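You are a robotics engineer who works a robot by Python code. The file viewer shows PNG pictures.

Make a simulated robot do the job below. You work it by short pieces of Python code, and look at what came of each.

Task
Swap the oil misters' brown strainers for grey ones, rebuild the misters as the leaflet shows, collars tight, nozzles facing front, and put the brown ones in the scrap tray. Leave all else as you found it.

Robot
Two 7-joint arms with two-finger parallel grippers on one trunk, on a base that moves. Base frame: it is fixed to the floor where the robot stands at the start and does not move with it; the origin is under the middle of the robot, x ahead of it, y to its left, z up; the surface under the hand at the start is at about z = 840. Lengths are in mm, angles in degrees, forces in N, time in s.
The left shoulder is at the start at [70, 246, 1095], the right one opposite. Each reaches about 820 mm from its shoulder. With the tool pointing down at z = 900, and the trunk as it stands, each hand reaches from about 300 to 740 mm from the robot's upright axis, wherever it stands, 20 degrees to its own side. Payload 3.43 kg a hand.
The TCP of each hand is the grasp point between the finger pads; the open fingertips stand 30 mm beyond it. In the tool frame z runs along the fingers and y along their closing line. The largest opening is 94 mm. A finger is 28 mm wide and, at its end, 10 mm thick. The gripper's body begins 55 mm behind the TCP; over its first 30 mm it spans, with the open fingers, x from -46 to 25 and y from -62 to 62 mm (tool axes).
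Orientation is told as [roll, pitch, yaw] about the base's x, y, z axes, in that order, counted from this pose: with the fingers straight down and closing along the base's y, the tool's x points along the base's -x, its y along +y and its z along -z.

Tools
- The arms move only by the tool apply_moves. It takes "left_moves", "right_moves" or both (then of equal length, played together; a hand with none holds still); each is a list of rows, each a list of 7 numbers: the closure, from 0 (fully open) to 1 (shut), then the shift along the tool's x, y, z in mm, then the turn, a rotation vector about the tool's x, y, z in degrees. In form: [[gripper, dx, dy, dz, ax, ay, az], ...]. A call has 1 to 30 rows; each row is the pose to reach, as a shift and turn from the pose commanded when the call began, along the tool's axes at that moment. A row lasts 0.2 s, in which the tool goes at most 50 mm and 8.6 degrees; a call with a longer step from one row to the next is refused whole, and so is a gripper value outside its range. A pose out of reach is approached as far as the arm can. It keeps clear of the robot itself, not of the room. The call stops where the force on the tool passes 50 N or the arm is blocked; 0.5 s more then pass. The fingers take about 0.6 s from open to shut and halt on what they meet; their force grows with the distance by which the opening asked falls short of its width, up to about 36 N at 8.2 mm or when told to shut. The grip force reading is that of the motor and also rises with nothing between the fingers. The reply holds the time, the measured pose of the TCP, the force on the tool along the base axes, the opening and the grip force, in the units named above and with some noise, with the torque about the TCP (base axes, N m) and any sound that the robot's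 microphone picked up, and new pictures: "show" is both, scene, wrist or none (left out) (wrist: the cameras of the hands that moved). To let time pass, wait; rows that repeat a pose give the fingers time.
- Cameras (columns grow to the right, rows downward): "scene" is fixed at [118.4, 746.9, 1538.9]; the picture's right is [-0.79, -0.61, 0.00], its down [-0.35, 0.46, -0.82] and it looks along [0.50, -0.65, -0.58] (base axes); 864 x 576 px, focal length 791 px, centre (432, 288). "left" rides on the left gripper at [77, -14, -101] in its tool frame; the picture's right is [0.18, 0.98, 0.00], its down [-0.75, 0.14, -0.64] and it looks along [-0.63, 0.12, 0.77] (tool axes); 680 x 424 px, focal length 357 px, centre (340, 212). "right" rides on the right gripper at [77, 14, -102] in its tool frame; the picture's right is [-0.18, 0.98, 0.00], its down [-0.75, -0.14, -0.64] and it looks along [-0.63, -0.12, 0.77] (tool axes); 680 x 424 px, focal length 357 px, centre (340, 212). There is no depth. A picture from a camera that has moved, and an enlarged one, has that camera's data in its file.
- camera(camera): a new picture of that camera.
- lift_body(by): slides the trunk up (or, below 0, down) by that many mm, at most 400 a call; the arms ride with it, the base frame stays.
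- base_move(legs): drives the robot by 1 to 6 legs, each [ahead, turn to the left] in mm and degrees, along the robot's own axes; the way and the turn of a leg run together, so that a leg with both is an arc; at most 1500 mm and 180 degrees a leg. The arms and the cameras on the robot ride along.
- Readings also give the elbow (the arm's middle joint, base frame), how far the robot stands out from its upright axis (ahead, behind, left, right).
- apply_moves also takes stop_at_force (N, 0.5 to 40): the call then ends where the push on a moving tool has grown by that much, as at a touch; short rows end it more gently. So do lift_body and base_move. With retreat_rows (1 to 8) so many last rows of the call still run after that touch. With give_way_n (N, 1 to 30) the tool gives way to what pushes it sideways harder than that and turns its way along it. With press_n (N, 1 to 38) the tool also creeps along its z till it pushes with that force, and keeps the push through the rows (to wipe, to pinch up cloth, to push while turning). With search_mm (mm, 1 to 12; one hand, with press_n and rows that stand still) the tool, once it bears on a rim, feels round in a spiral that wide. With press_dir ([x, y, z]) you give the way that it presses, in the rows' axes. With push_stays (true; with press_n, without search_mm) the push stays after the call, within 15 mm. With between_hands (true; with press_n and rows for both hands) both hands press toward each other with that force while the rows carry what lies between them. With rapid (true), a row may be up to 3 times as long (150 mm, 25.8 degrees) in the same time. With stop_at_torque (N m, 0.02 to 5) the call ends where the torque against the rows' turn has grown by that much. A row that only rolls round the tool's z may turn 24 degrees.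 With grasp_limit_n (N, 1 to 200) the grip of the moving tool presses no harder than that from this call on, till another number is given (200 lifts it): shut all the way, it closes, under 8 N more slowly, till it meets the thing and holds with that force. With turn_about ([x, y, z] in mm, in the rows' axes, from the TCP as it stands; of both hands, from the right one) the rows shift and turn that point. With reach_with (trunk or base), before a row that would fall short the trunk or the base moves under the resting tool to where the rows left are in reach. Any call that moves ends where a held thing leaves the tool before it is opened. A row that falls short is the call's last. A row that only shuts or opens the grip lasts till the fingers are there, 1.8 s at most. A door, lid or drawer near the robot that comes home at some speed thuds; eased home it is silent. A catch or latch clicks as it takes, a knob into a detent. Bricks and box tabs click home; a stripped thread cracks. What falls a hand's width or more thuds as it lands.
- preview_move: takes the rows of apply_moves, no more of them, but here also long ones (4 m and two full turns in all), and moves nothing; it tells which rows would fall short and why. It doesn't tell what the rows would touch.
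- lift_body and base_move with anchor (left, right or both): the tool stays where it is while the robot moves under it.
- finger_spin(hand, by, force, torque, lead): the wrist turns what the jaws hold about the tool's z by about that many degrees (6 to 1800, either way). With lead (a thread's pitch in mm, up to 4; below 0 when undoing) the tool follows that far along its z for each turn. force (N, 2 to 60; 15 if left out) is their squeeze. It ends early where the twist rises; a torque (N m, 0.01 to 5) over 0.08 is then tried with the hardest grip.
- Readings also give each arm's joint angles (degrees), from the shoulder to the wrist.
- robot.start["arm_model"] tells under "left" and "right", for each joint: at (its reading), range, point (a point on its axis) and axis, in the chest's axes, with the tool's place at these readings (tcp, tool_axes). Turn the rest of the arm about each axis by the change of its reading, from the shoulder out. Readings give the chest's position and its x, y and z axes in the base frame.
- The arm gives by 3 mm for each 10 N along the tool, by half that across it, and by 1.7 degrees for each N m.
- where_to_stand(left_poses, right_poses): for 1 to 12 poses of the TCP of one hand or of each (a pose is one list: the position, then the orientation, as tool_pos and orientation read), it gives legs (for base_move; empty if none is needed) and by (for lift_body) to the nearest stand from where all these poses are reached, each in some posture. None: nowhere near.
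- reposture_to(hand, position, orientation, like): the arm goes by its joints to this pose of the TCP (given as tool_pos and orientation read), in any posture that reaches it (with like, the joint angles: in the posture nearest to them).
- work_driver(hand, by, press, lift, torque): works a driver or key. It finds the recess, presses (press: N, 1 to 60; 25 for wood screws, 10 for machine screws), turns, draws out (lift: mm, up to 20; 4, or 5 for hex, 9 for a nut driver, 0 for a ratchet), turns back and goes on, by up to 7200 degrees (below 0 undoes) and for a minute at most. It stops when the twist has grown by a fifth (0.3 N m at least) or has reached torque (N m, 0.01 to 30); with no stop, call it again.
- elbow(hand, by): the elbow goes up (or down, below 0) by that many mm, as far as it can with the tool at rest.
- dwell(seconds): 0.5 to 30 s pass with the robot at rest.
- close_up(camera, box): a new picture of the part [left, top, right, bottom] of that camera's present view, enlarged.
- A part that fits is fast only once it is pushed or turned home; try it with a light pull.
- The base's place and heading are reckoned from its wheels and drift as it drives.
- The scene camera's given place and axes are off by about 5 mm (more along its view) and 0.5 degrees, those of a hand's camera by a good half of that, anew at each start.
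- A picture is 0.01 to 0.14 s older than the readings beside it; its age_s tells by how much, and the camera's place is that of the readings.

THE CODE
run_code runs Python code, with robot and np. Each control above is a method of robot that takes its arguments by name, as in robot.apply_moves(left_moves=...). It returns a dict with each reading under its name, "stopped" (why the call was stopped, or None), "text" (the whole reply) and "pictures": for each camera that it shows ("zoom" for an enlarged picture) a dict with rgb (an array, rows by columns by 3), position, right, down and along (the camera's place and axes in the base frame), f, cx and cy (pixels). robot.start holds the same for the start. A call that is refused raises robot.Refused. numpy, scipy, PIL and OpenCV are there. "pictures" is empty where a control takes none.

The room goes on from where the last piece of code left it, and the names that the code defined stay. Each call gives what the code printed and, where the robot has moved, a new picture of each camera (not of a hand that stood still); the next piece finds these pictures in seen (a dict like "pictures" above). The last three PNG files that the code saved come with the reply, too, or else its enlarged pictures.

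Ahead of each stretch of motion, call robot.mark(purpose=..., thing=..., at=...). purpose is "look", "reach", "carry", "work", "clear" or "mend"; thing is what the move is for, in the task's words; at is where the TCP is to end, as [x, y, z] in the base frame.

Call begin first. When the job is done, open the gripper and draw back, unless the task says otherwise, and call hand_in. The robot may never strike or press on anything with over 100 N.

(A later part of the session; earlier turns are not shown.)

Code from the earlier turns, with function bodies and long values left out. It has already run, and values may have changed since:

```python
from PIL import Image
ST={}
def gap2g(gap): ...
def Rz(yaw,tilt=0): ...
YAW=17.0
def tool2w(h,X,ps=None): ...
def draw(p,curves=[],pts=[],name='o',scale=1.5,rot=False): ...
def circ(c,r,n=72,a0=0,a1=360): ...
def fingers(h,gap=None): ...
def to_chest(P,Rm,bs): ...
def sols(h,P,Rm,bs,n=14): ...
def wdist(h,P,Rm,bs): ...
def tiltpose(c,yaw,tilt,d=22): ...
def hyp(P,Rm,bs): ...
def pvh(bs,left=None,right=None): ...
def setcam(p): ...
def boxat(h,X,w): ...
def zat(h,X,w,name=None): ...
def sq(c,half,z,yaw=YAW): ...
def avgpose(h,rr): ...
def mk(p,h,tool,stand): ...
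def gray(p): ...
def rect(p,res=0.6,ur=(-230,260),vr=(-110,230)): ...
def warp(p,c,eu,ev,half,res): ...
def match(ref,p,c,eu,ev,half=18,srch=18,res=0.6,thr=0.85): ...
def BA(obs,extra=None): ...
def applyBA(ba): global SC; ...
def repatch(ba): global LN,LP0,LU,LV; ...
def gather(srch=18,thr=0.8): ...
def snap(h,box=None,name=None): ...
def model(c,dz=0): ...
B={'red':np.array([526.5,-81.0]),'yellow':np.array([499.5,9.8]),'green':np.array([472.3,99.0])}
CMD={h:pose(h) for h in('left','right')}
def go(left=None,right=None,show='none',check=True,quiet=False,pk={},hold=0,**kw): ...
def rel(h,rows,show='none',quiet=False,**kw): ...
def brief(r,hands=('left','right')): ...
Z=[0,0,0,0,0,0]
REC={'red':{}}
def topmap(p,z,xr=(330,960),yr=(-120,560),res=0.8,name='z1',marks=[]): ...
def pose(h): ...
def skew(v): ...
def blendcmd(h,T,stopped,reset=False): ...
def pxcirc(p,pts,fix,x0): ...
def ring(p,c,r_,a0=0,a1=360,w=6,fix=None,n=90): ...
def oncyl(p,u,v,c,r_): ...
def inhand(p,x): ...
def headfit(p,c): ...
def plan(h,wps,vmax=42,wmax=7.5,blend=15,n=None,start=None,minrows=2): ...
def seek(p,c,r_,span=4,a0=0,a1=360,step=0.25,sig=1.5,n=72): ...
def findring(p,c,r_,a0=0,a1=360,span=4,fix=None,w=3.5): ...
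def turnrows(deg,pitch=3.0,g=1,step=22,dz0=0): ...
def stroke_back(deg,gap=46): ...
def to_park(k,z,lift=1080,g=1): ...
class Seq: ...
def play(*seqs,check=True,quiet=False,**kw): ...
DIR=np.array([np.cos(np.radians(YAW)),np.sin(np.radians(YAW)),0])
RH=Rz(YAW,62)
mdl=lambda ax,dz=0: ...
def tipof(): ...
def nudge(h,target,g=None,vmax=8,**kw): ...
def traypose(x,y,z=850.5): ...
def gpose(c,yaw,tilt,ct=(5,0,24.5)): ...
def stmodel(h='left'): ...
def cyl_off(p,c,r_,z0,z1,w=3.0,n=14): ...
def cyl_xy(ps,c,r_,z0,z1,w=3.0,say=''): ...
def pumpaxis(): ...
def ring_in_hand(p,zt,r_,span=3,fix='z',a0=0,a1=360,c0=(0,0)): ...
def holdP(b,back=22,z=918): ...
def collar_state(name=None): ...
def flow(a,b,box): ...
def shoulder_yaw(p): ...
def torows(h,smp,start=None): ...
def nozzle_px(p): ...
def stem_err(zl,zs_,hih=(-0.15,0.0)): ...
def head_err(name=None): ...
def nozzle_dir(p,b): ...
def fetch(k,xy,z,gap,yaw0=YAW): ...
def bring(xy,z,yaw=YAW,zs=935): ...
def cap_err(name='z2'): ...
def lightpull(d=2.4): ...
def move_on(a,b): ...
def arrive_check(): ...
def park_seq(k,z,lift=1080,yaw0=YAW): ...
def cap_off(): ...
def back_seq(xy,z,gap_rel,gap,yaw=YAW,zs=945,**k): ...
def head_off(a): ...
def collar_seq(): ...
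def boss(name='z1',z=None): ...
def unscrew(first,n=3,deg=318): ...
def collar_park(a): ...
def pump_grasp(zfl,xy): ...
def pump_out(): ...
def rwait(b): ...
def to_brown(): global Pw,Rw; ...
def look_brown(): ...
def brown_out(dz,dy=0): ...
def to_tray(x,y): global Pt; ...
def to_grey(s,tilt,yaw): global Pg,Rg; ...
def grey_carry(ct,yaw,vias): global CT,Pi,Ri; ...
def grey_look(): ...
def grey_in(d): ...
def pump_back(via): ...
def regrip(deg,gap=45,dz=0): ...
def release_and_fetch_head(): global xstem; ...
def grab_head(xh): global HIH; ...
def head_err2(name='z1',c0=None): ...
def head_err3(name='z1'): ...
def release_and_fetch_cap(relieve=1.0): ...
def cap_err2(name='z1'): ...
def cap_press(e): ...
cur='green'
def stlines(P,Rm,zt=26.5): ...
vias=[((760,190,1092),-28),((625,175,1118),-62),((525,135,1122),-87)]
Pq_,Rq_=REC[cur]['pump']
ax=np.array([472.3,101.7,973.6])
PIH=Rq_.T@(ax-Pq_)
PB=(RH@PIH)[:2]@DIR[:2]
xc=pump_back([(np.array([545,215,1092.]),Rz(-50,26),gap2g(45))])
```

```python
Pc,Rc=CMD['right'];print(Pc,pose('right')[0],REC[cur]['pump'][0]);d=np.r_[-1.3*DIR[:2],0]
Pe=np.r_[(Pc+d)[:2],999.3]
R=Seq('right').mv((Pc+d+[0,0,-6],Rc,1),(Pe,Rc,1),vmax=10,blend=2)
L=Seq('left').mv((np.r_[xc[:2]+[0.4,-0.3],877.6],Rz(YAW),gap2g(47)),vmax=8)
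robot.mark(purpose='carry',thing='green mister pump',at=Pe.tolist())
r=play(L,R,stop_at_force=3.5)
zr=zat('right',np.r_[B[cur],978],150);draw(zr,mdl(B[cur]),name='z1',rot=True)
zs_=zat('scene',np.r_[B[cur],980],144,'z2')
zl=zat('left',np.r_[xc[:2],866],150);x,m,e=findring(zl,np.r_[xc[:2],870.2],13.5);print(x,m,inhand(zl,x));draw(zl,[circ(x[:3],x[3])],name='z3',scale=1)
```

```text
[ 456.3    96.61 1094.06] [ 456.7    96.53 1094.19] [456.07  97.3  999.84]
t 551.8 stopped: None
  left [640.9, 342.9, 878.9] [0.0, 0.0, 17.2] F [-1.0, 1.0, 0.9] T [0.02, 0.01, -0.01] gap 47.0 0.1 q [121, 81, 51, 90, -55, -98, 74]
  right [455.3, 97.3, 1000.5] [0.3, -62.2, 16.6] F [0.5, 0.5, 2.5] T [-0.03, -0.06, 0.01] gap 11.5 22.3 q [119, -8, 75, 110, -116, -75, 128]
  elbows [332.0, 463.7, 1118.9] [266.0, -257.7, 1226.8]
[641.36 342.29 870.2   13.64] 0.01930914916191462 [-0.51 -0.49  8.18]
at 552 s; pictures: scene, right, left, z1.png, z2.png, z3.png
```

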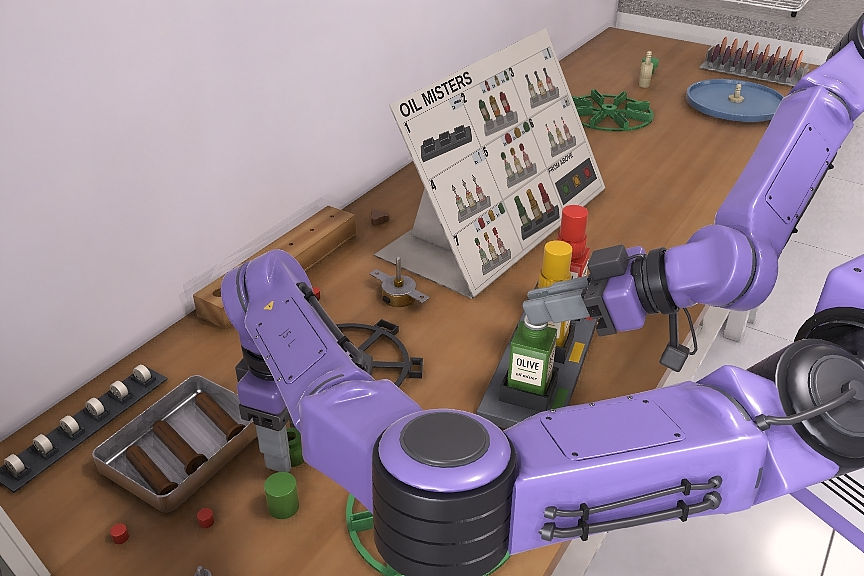

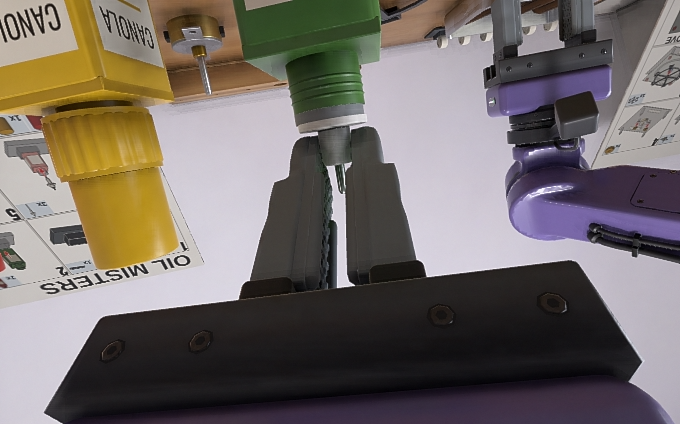

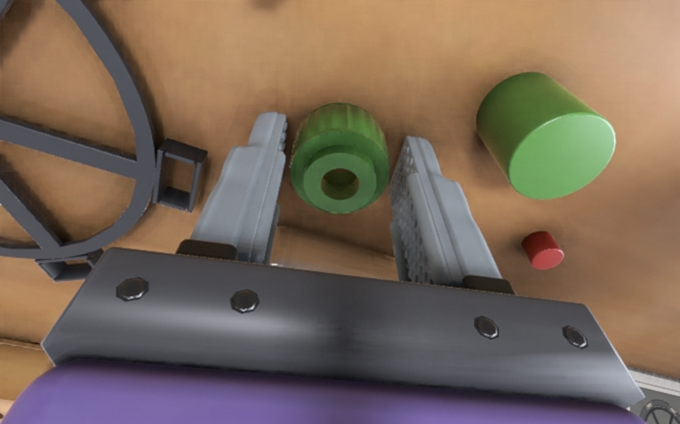

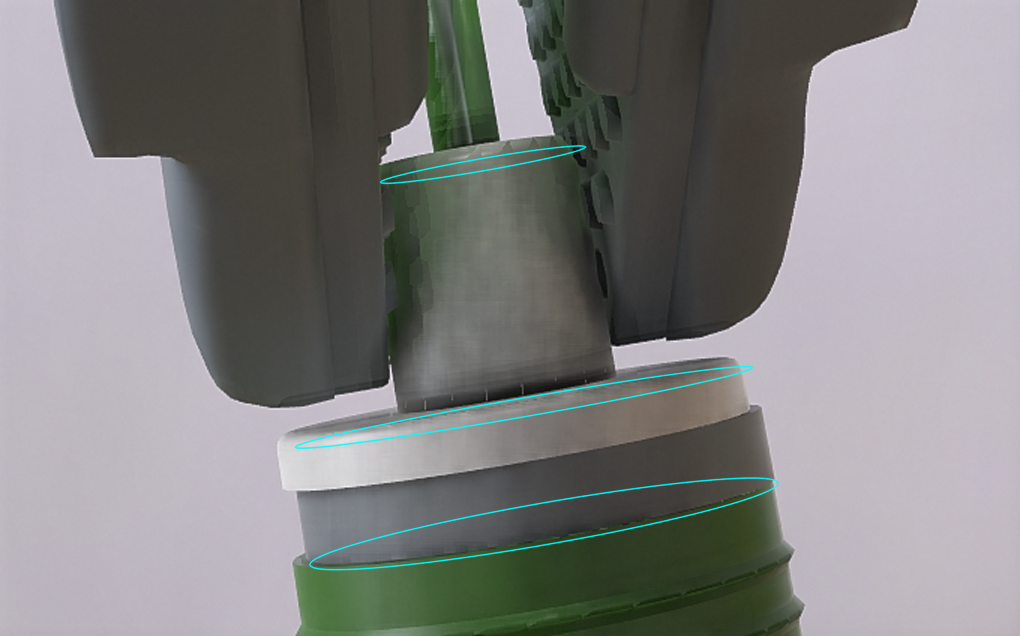

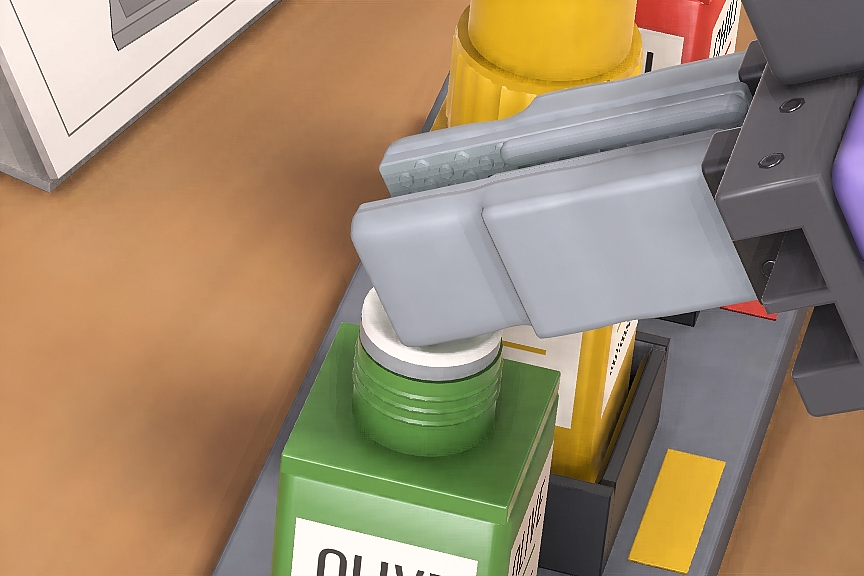

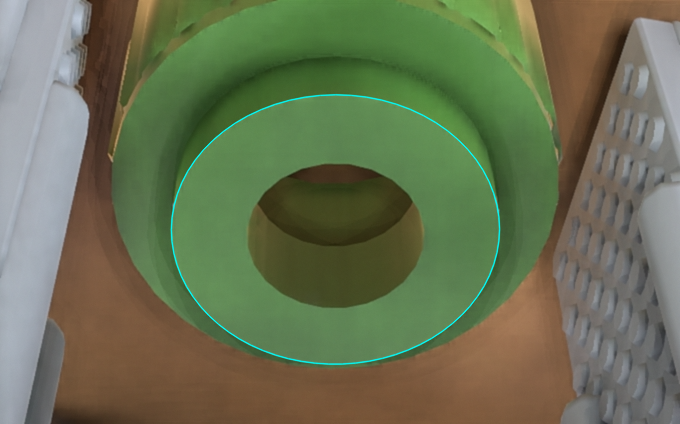

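```python
robot.mark(purpose='reach',thing='green mister bottle, to steady it',at=holdP(cur).tolist())
Pc,Rc=CMD['left']
r=play(Seq('right').grip(gap2g(62),3).mv((holdP(cur),RH,gap2g(60)),vmax=25),Seq('left').wait(3).mv((Pc+Rc@np.array([-0.3,-0.4,1.0]),Rc,gap2g(45)),vmax=1))
zr=zat('right',np.r_[B[cur]-22*DIR[:2],915],400);draw(zr,fingers('right'),name='z1',scale=1)
if r['stopped'] or np.linalg.norm(ST['right_force'])>3: raise Exception('look')
robot.mark(purpose='reach',thing='green mister collar and bottle',at=CMD['left'][0].tolist())
r=rel('both',[[[1]+Z],[[1]+Z]],grasp_limit_n=200)
zl=zat('left',tool2w('left',[0,0,10]),180);a,x,m=ring_in_hand(zl,6.5,13.5,fix='r');print(a,x,m);draw(zl,[circ(x[:3],x[3])],name='z2',scale=1)
zs_=zat('scene',np.r_[B[cur],975],110,'z3');print(cyl_off(zs_,B[cur],13.7,951,955),cyl_off(zs_,B[cur],13.3,971,973),cyl_off(zs_,B[cur],1.95,989,995))
```

```text
t 554.5 stopped: None
  left [642.5, 342.4, 878.2] [0.0, 0.1, 17.1] F [0.4, 0.3, 0.3] T [0.0, -0.02, -0.02] gap 45.3 0.0 q [121, 80, 50, 89, -55, -97, 73]
  right [452.4, 94.7, 918.8] [0.0, -62.1, 16.8] F [0.6, 0.3, -0.2] T [0.05, -0.02, -0.03] gap 60.4 0.1 q [111, -14, 66, 108, -127, -77, 138]
  elbows [334.7, 462.8, 1116.2] [280.2, -237.4, 1185.2]
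t 555.6 stopped: None
  left [642.7, 342.6, 878.0] [0.0, 0.1, 17.1] F [-0.2, -0.4, -0.4] T [-0.02, 0.0, 0.01] gap 36.6 36.2 q [121, 80, 50, 89, -55, -97, 73]
  right [452.6, 95.1, 918.6] [0.1, -62.0, 16.7] F [0.1, -0.1, 0.9] T [0.03, 0.03, -0.02] gap 49.2 36.0 q [111, -14, 66, 108, -127, -77, 137]
[0.98 0.01 5.47] [641.4  341.9  871.88  13.5 ] 0.019980181919571294
(array([0.88, 0.47]), np.float64(0.5800000000000032), np.float64(0.10000000000000009)) (array([0.88, 0.47]), np.float64(0.6400000000000032), np.float64(0.1200000000000001)) (array([0.88, 0.47]), np.float64(0.7000000000000033), np.float64(0.020000000000000018))
at 556 s; pictures: scene, right, left, z1.png, z2.png, z3.png
```

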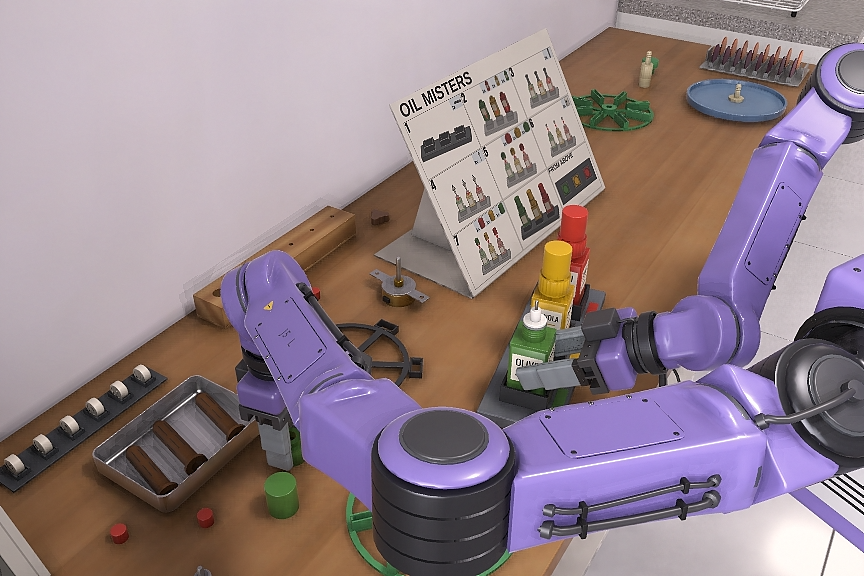

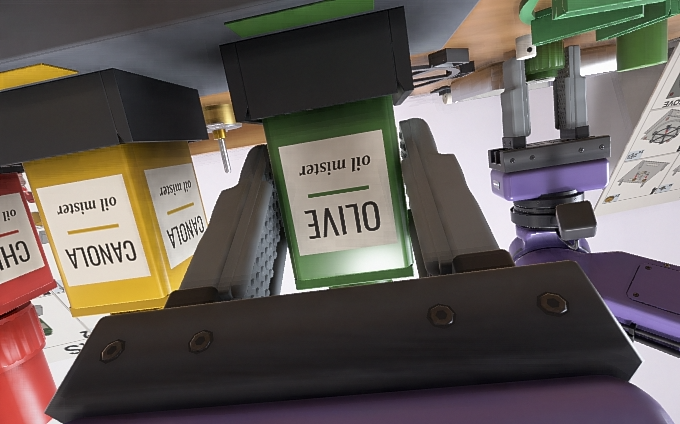

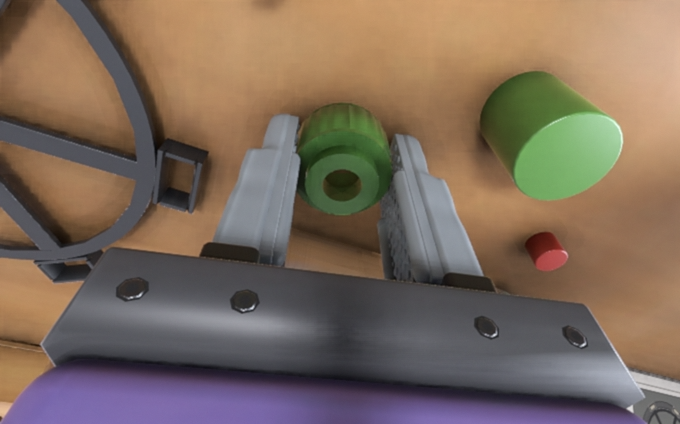

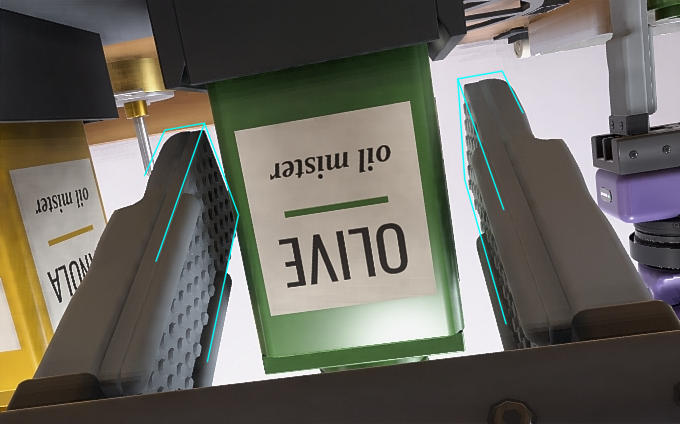

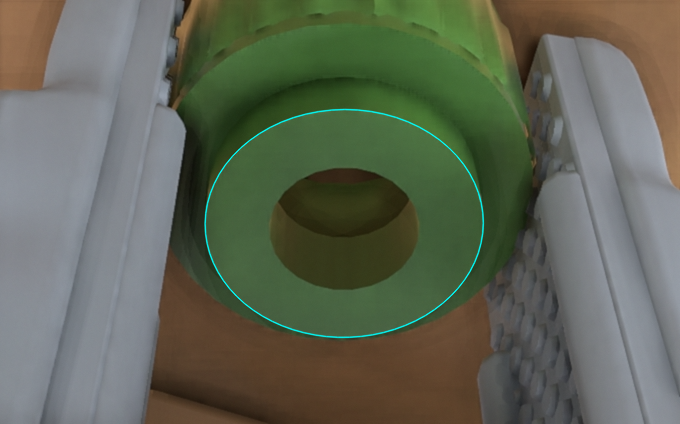

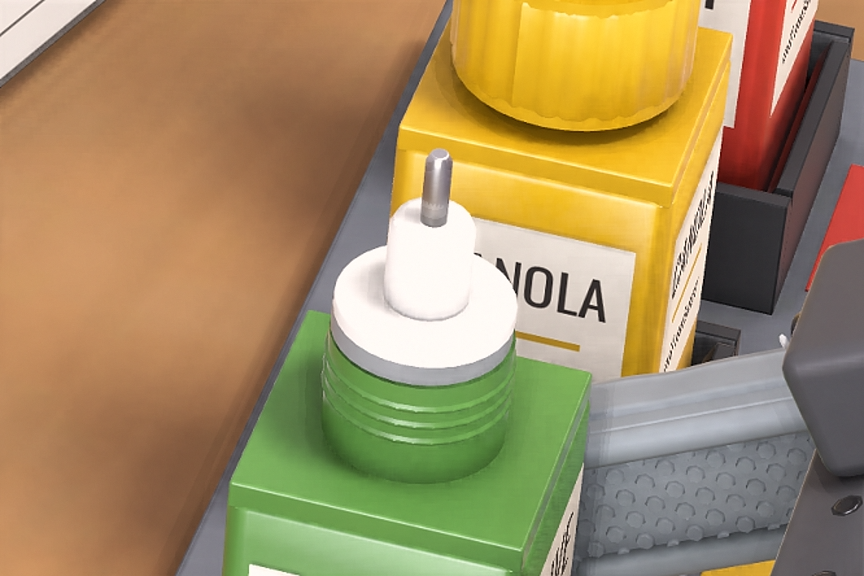

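```python
xy=np.array([472.8,101.7])-(Rz(45)@np.array([a[0],0,0]))[:2]
L=bring(xy,1030,yaw=45).mv((np.r_[xy,1012],Rz(45),1),vmax=9) if False else bring(xy,1012,yaw=45)
print(len(L.smp),[np.round(s[0],0) for s in L.smp[-6:]])
robot.mark(purpose='carry',thing='green mister collar',at=[*xy,997])
r=play(L)
def stem_in_collar(name='z1'):
    zl=zat('left',tool2w('left',[0,0,8]),150)
    xs,m,e=findring(zl,np.r_[B[cur],999.4],1.3,span=3,w=0.8);a,x,m2=ring_in_hand(zl,5.5,13.5,fix='r')
    print('  stem',xs,m,'boss',x,a,'err',xs[:2]-x[:2],'cmd',CMD['left'][0],pose('left')[0]);draw(zl,[circ(x[:3],x[3]),circ(xs[:3],xs[3])],name=name);return xs[:2]-x[:2]
err=stem_in_collar()
```

```text
16 [array([ 490.,  149., 1097.]), array([ 477.,  114., 1091.]), array([ 474.,  103., 1055.]), array([ 473.,  102., 1027.]), array([ 473.,  102., 1014.]), array([ 473.,  102., 1012.])]
t 559.3 stopped: None
  left [473.1, 103.1, 1013.0] [-0.1, 0.2, 45.2] F [-0.3, -0.1, 0.6] T [0.0, -0.01, -0.03] gap 36.6 36.0 q [143, 62, 52, 125, -33, -105, 152]
  elbows [356.9, 419.6, 1209.7] [280.2, -237.4, 1185.2]
  stem [472.95 102.29 999.4    1.38] 0.024316379017873868 boss [ 472.08  102.08 1007.16   13.5 ] [0.98 0.01 5.48] err [0.87 0.21] cmd [ 473.32  102.53 1012.22] [ 472.78  102.79 1012.63]
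at 559 s; pictures: scene, left, z1.png
```

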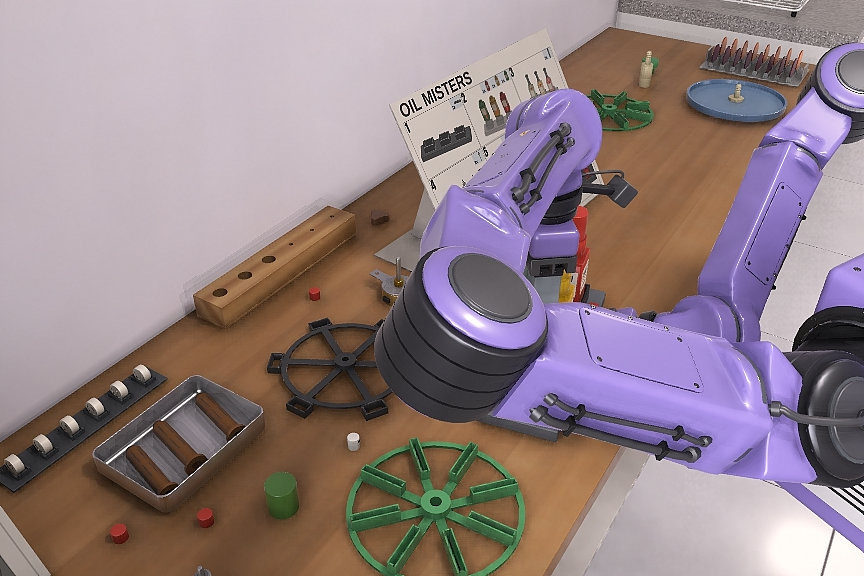

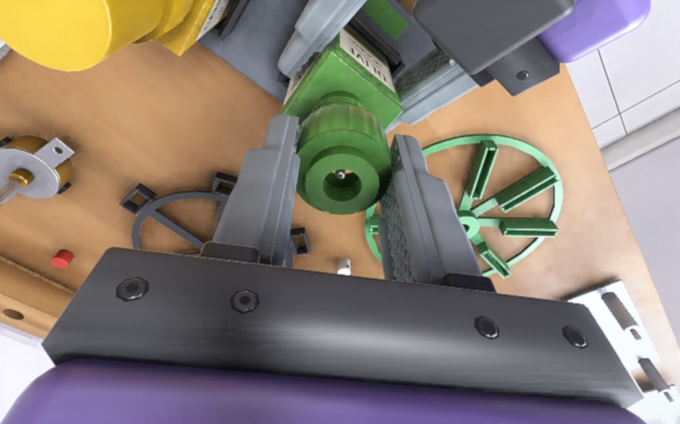

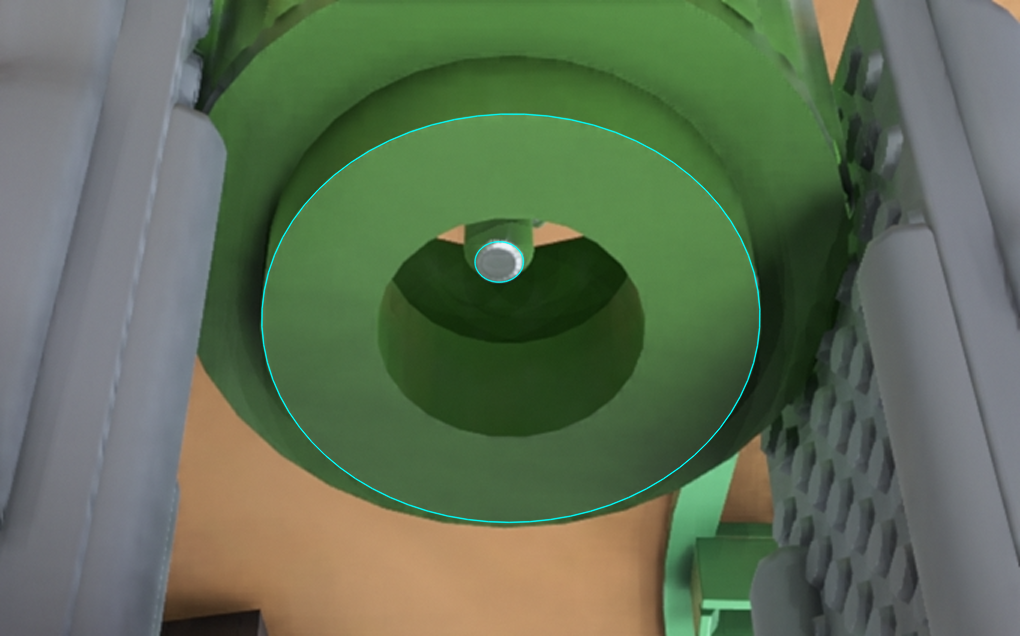

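```python
Pc,Rc=CMD['left'];d=np.array([0.4,-0.1,0])
Pe=np.r_[(Pc+d)[:2],996.0]
r=play(Seq('left').mv((Pc+d+[0,0,-3],Rc,1),(Pe,Rc,1),vmax=3.5,blend=1),stop_at_force=3.5)
err=stem_in_collar()
```

```text
t 561.9 stopped: stopped in row 8 (left hand): the force on the tool changed by as much as was asked; the commanded pose now lies on the row's line, as far along as the tool got
  left [474.8, 102.0, 996.9] [0.0, 0.3, 45.2] F [-0.7, 0.9, 0.8] T [0.03, 0.01, -0.01] gap 36.6 35.9 q [141, 62, 51, 126, -36, -102, 152]
  | stopped in row 8 (left hand): the force on the tool changed by as much as was asked; the commanded pose now lies on the row's line, as far along as the tool got
  elbows [358.6, 418.0, 1207.0] [280.2, -237.4, 1185.2]
  stem [473.4  101.6  999.4    1.37] 0.03584691082185576 boss [473.66 101.58 991.06  13.5 ] [0.96 0.02 5.51] err [-0.26  0.02] cmd [473.89 102.37 996.55] [474.37 102.26 996.56]
at 562 s; pictures: scene, left, z1.png
```

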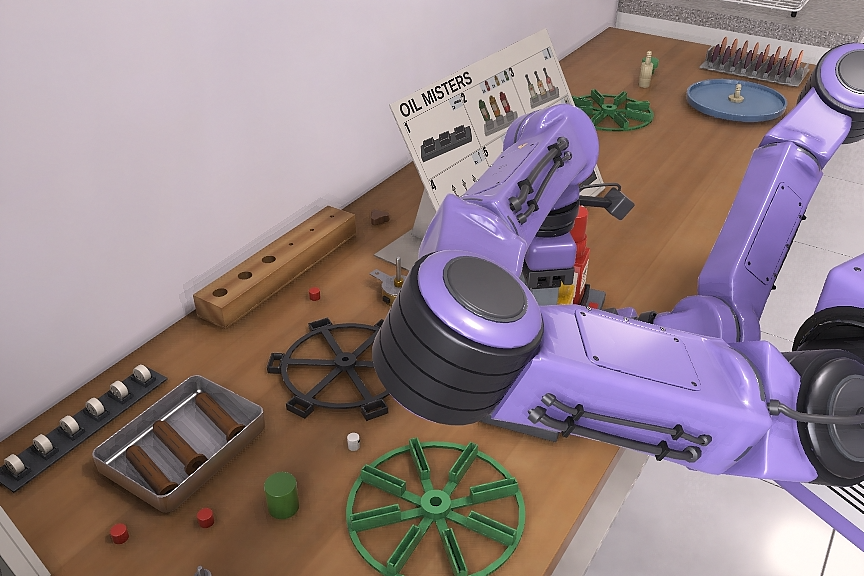

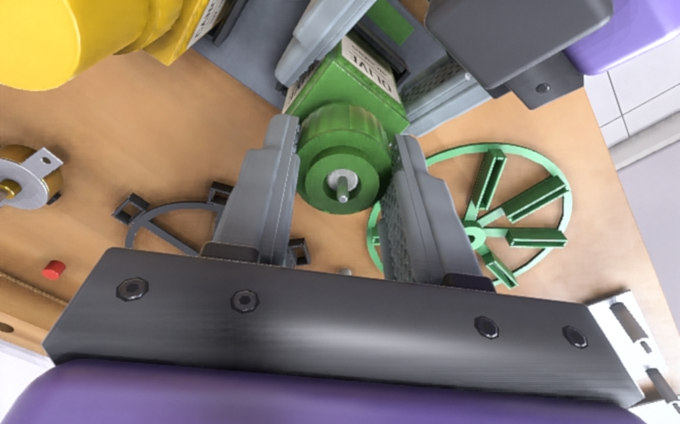

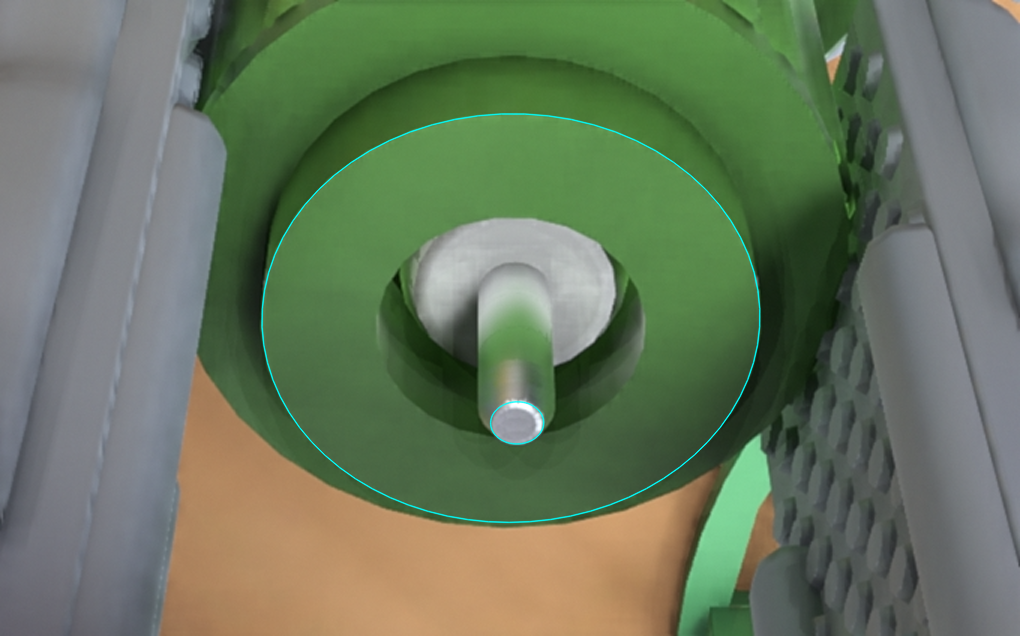

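```python
robot.mark(purpose='work',thing='green mister collar, screw on',at=[*B[cur],987])
try:
    r=rel('left',turnrows(300,0,step=23.5),press_n=4,stop_at_torque=0.3,turn_about=[0.9,0,0])
except robot.Refused as ex:
    print('refused',ex)
    r=rel('left',turnrows(300,0,step=23.5),press_n=4,stop_at_torque=0.3)
a,x=collar_state('z1')
```

```text
t 565.4 stopped: None
  left [473.1, 103.2, 992.9] [0.0, 0.0, 104.9] F [-1.4, 1.1, 2.2] T [-0.03, 0.03, 0.02] gap 36.6 36.3 q [110, 68, 84, 126, -36, -118, -137]
  ( right [452.7, 94.9, 918.5] F [1.0, -1.3, 0.9] T [0.04, -0.04, -0.04] )
  collar in hand [1.02 0.01 5.43] boss top [472.9  101.96 987.68] 0.024 elbow [379.6, 420.1, 1143.3]
at 565 s; pictures: scene, left, z1.png
```

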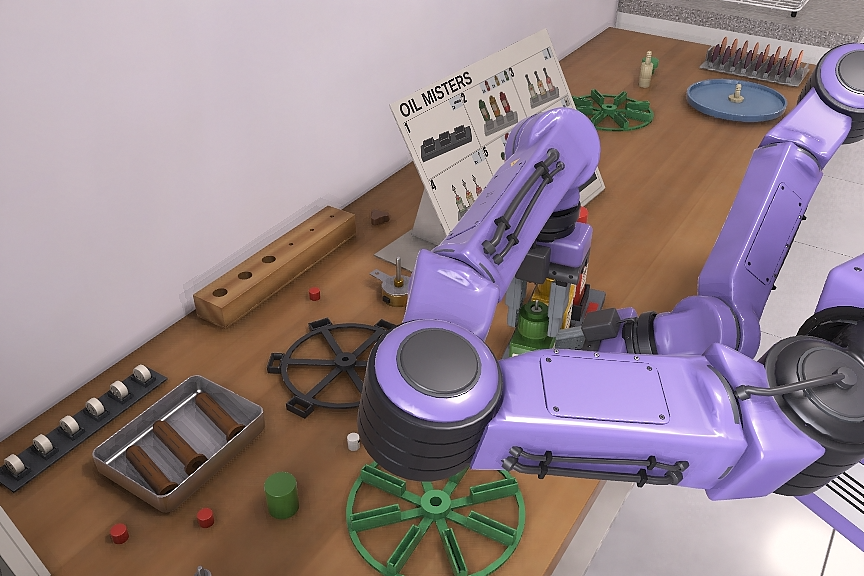

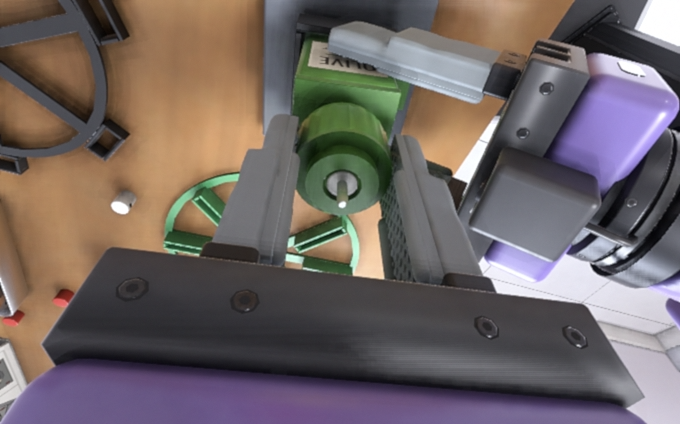

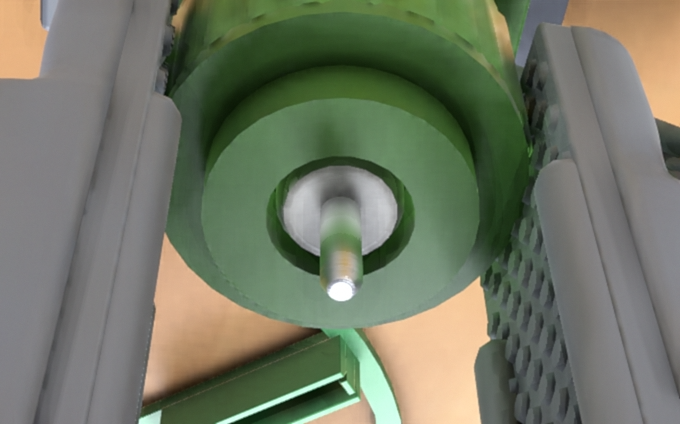

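```python
def regrip(deg,gap=45,dz=0,dxy=(0,0)):
    g=gap2g(gap);rows=[[g]+Z]+turnrows(deg,0,g,step=23.5)
    for rw in rows: rw[1],rw[2],rw[3]=dxy[0],dxy[1],dz
    rows.append([1]+list(rows[-1][1:]))
    return rel('left',rows,quiet=True)
for i in range(2):
    r=regrip(-300,dz=-1.2,dxy=(1.0,0) if i==0 else (0,0));print('regrip',ST['left_tool_pos'],ST['left_orientation'],ST['left_force'],ST['left_finger_gap'],r['stopped'])
    if r['stopped']: raise Exception('look')
    a,x=collar_state()
    r=rel('left',turnrows(300,0,step=23.5),press_n=3,stop_at_torque=0.25)
    a,x=collar_state('z1')
    if r['stopped']: break
```

```text
regrip [473.5, 100.6, 994.1] [0.2, 0.0, 45.1] [-1.5, -0.5, 0.1] 37.4 None
  collar in hand [-0.16  0.01  4.98] boss top [473.4  101.12 988.72] 0.023 elbow [340.3, 401.2, 1256.8]
t 573.1 stopped: None
  left [473.9, 101.2, 990.4] [0.1, -0.2, 104.9] F [-1.8, 0.2, -0.1] T [0.01, 0.06, 0.02] gap 37.4 35.9 q [120, 67, 73, 126, -37, -113, -140]
  collar in hand [-0.09 -0.    4.89] boss top [473.49 101.31 985.56] 0.019 elbow [374.6, 421.3, 1157.7]
regrip [474.2, 101.2, 992.0] [0.1, 0.1, 45.1] [-1.2, 0.4, 0.3] 37.4 None
  collar in hand [-0.35 -0.    6.06] boss top [473.79 101.49 985.75] 0.027 elbow [328.6, 385.9, 1279.4]
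t 580.9 stopped: None
  left [472.8, 101.6, 989.9] [-0.2, -0.2, 104.7] F [-1.0, 0.8, 2.5] T [0.02, 0.04, 0.03] gap 37.4 36.1 q [123, 67, 70, 127, -38, -111, -142]
  collar in hand [-0.36 -0.01  6.09] boss top [472.79 101.91 983.57] 0.022 elbow [372.5, 420.7, 1166.1]
at 581 s; pictures: scene, left, z1.png
```

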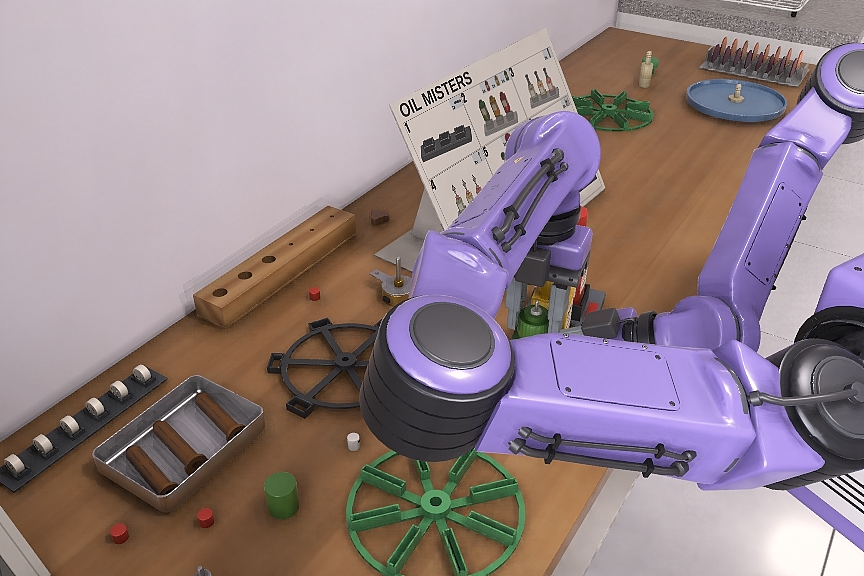

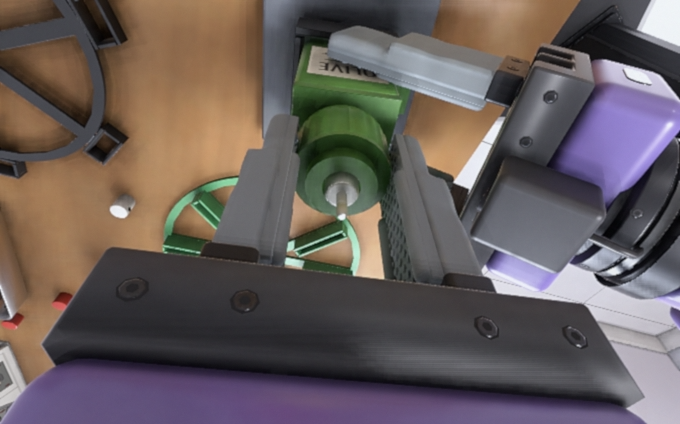

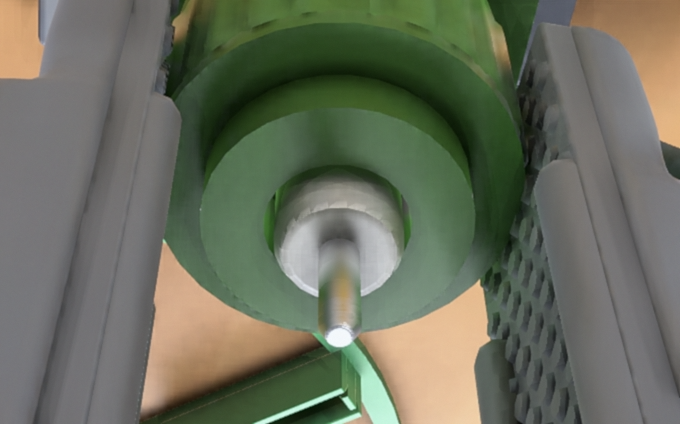

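```python
r=regrip(-300,dz=-0.8);print('regrip',ST['left_tool_pos'],ST['left_orientation'],ST['left_force'],ST['left_finger_gap'],r['stopped'])
if r['stopped']: raise Exception('look')
ang=[10]+list(np.arange(30,151,20))+[164]+list(np.arange(174,255,8))
r=rel('left',[[1,0,0,0,0,0,x] for x in ang],press_n=3,stop_at_torque=0.15)
a,x=collar_state('z1');print(ST['right_ft_torque']);RB=boxat('left',tool2w('left',[12,0,20]),150);pa=snap('left',RB)
```

```text
regrip [472.9, 101.2, 990.1] [0.3, 0.0, 44.9] [-2.2, 2.7, 0.8] 37.4 None
t 588.7 stopped: stopped in row 14 (left hand): the torque grew by the amount asked; the commanded pose is now the measured one
  left [473.7, 102.6, 988.6] [-0.2, 0.0, -141.3] F [-1.9, 1.6, 0.4] T [0.06, 0.0, -0.17] gap 37.4 35.8 q [136, 64, 55, 126, -38, -104, -33]
  | stopped in row 14 (left hand): the torque grew by the amount asked; the commanded pose is now the measured one
  collar in hand [-0.5   0.03  6.28] boss top [473.02 102.06 981.64] 0.026 elbow [362.7, 420.1, 1194.4]
[0.03, 0.04, 0.14]
at 589 s; pictures: scene, left, z1.png
```

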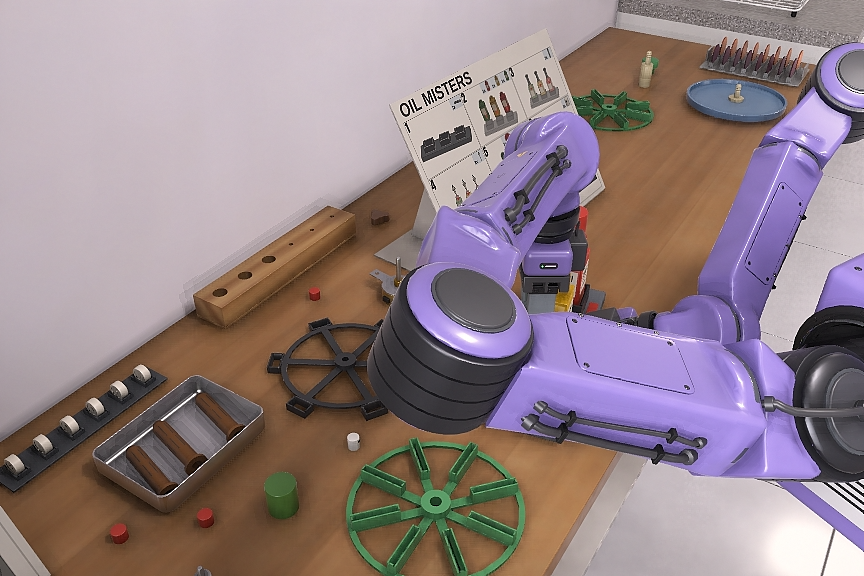

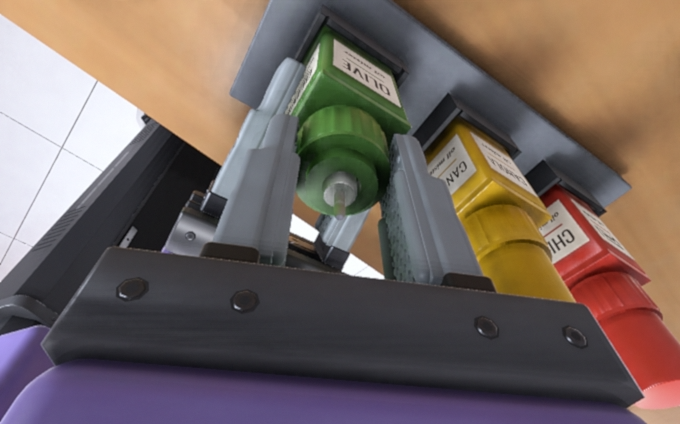

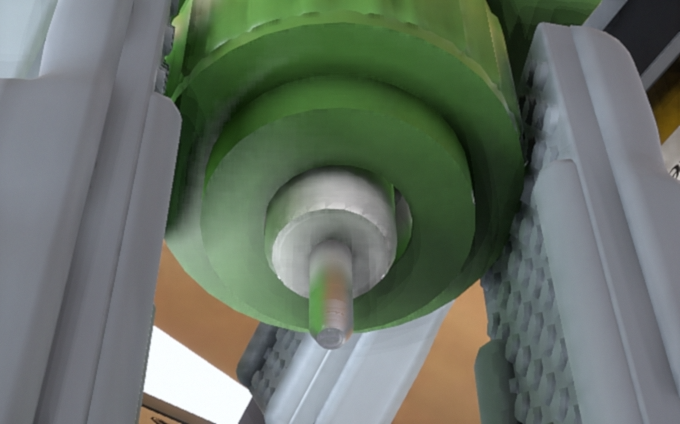

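```python
st=9.0
for i in range(4):
    r=rel('left',[[1,0,0,0,0,0,st*k] for k in((.4,.75,1) if st>5 else (.5,1))],quiet=True)
    tq=ST['left_ft_torque'][2];print(st,ST['left_orientation'],ST['left_ft_torque'],ST['right_ft_torque'],ST['left_force'],ST['left_finger_gap'],[l for l in r['text'].split('\n') if 'heard' in l])
    if tq>0.48: break
    st=float(np.clip((0.6-tq)/0.05,2,5))
a,x=collar_state('z1');REC[cur]['tight']=tq
pb=snap('left',RB);Image.fromarray(np.vstack([pa['rgb'],pb['rgb']])).save('z2.png')
```

```text
9.0 [-0.1, -0.1, -148.3] [-0.01, 0.03, 0.46] [-0.04, 0.0, -0.43] [-0.7, -0.1, 0.1] 37.4 []
2.799999999999999 [0.0, 0.0, -151.1] [-0.01, 0.0, 0.46] [-0.05, -0.01, -0.4] [0.6, -0.5, 0.4] 37.1 []
2.799999999999999 [-0.1, -0.1, -154.3] [-0.01, -0.01, 0.37] [-0.03, -0.03, -0.36] [0.8, -0.5, 0.3] 36.9 []
4.6 [0.1, -0.1, -159.1] [0.0, 0.04, 0.25] [-0.05, -0.01, -0.17] [-0.3, -0.6, -0.4] 36.3 []
  collar in hand [-0.43  0.04  6.37] boss top [473.12 101.82 981.52] 0.025 elbow [365.8, 418.0, 1190.3]
at 592 s; pictures: scene, left, z1.png, z2.png
```

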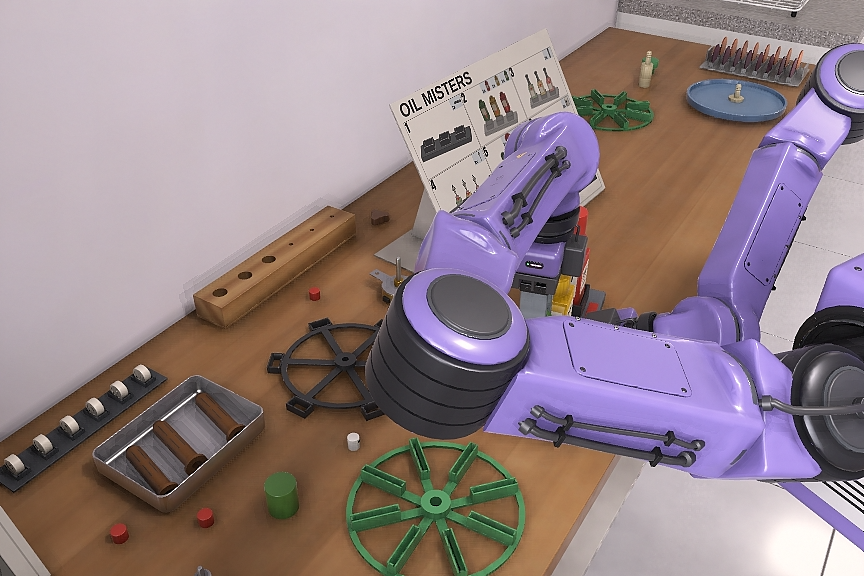

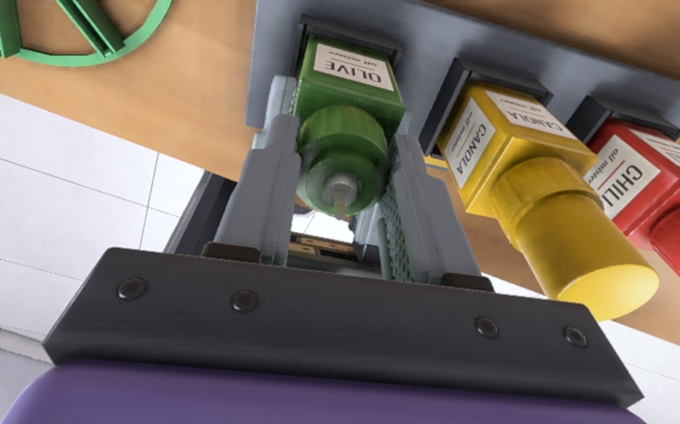

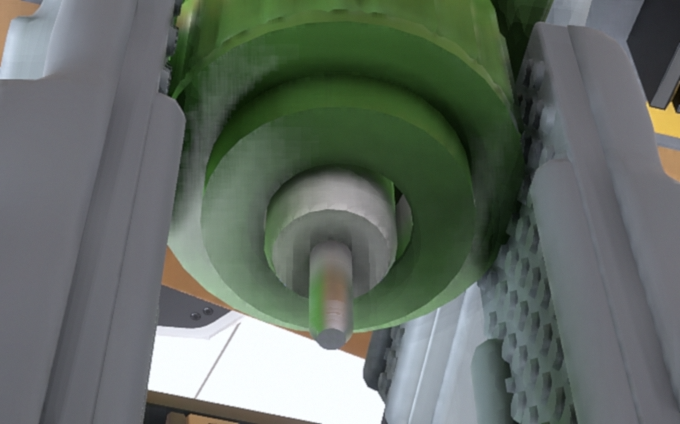

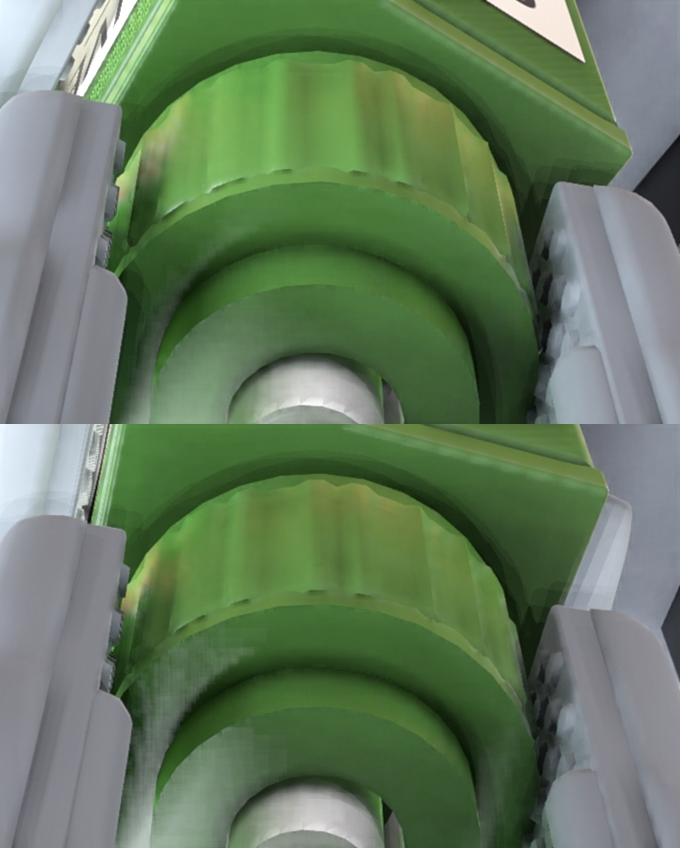

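```python
print(cur,pose('left')[0],ST['left_orientation'],ST['left_finger_gap'],ST['right_finger_gap'])
robot.mark(purpose='work',thing='green mister collar, tighten',at=pose('left')[0].tolist())
r=rel('left',[[1,0,0,0,0,0,2.5],[1,0,0,0,0,0,5.0]],quiet=True)
print(ST['left_orientation'],ST['left_ft_torque'],ST['right_ft_torque'],ST['left_force'],ST['left_finger_gap'],[l for l in r['text'].split('\n') if 'heard' in l])
a,x=collar_state('z1')
pc=snap('left',RB);Image.fromarray(np.vstack([pb['rgb'],pc['rgb']])).save('z2.png')
```

```text
green [473.52 102.01 987.89] [0.1, -0.1, -159.1] 36.3 49.2
[0.0, -0.2, -163.4] [-0.02, 0.0, 0.68] [-0.08, 0.03, -0.49] [0.4, -2.0, -0.1] 36.2 []
  collar in hand [-0.77  0.05  6.17] boss top [473.15 102.13 981.82] 0.028 elbow [367.7, 418.4, 1188.6]
at 593 s; pictures: scene, left, z1.png, z2.png
```

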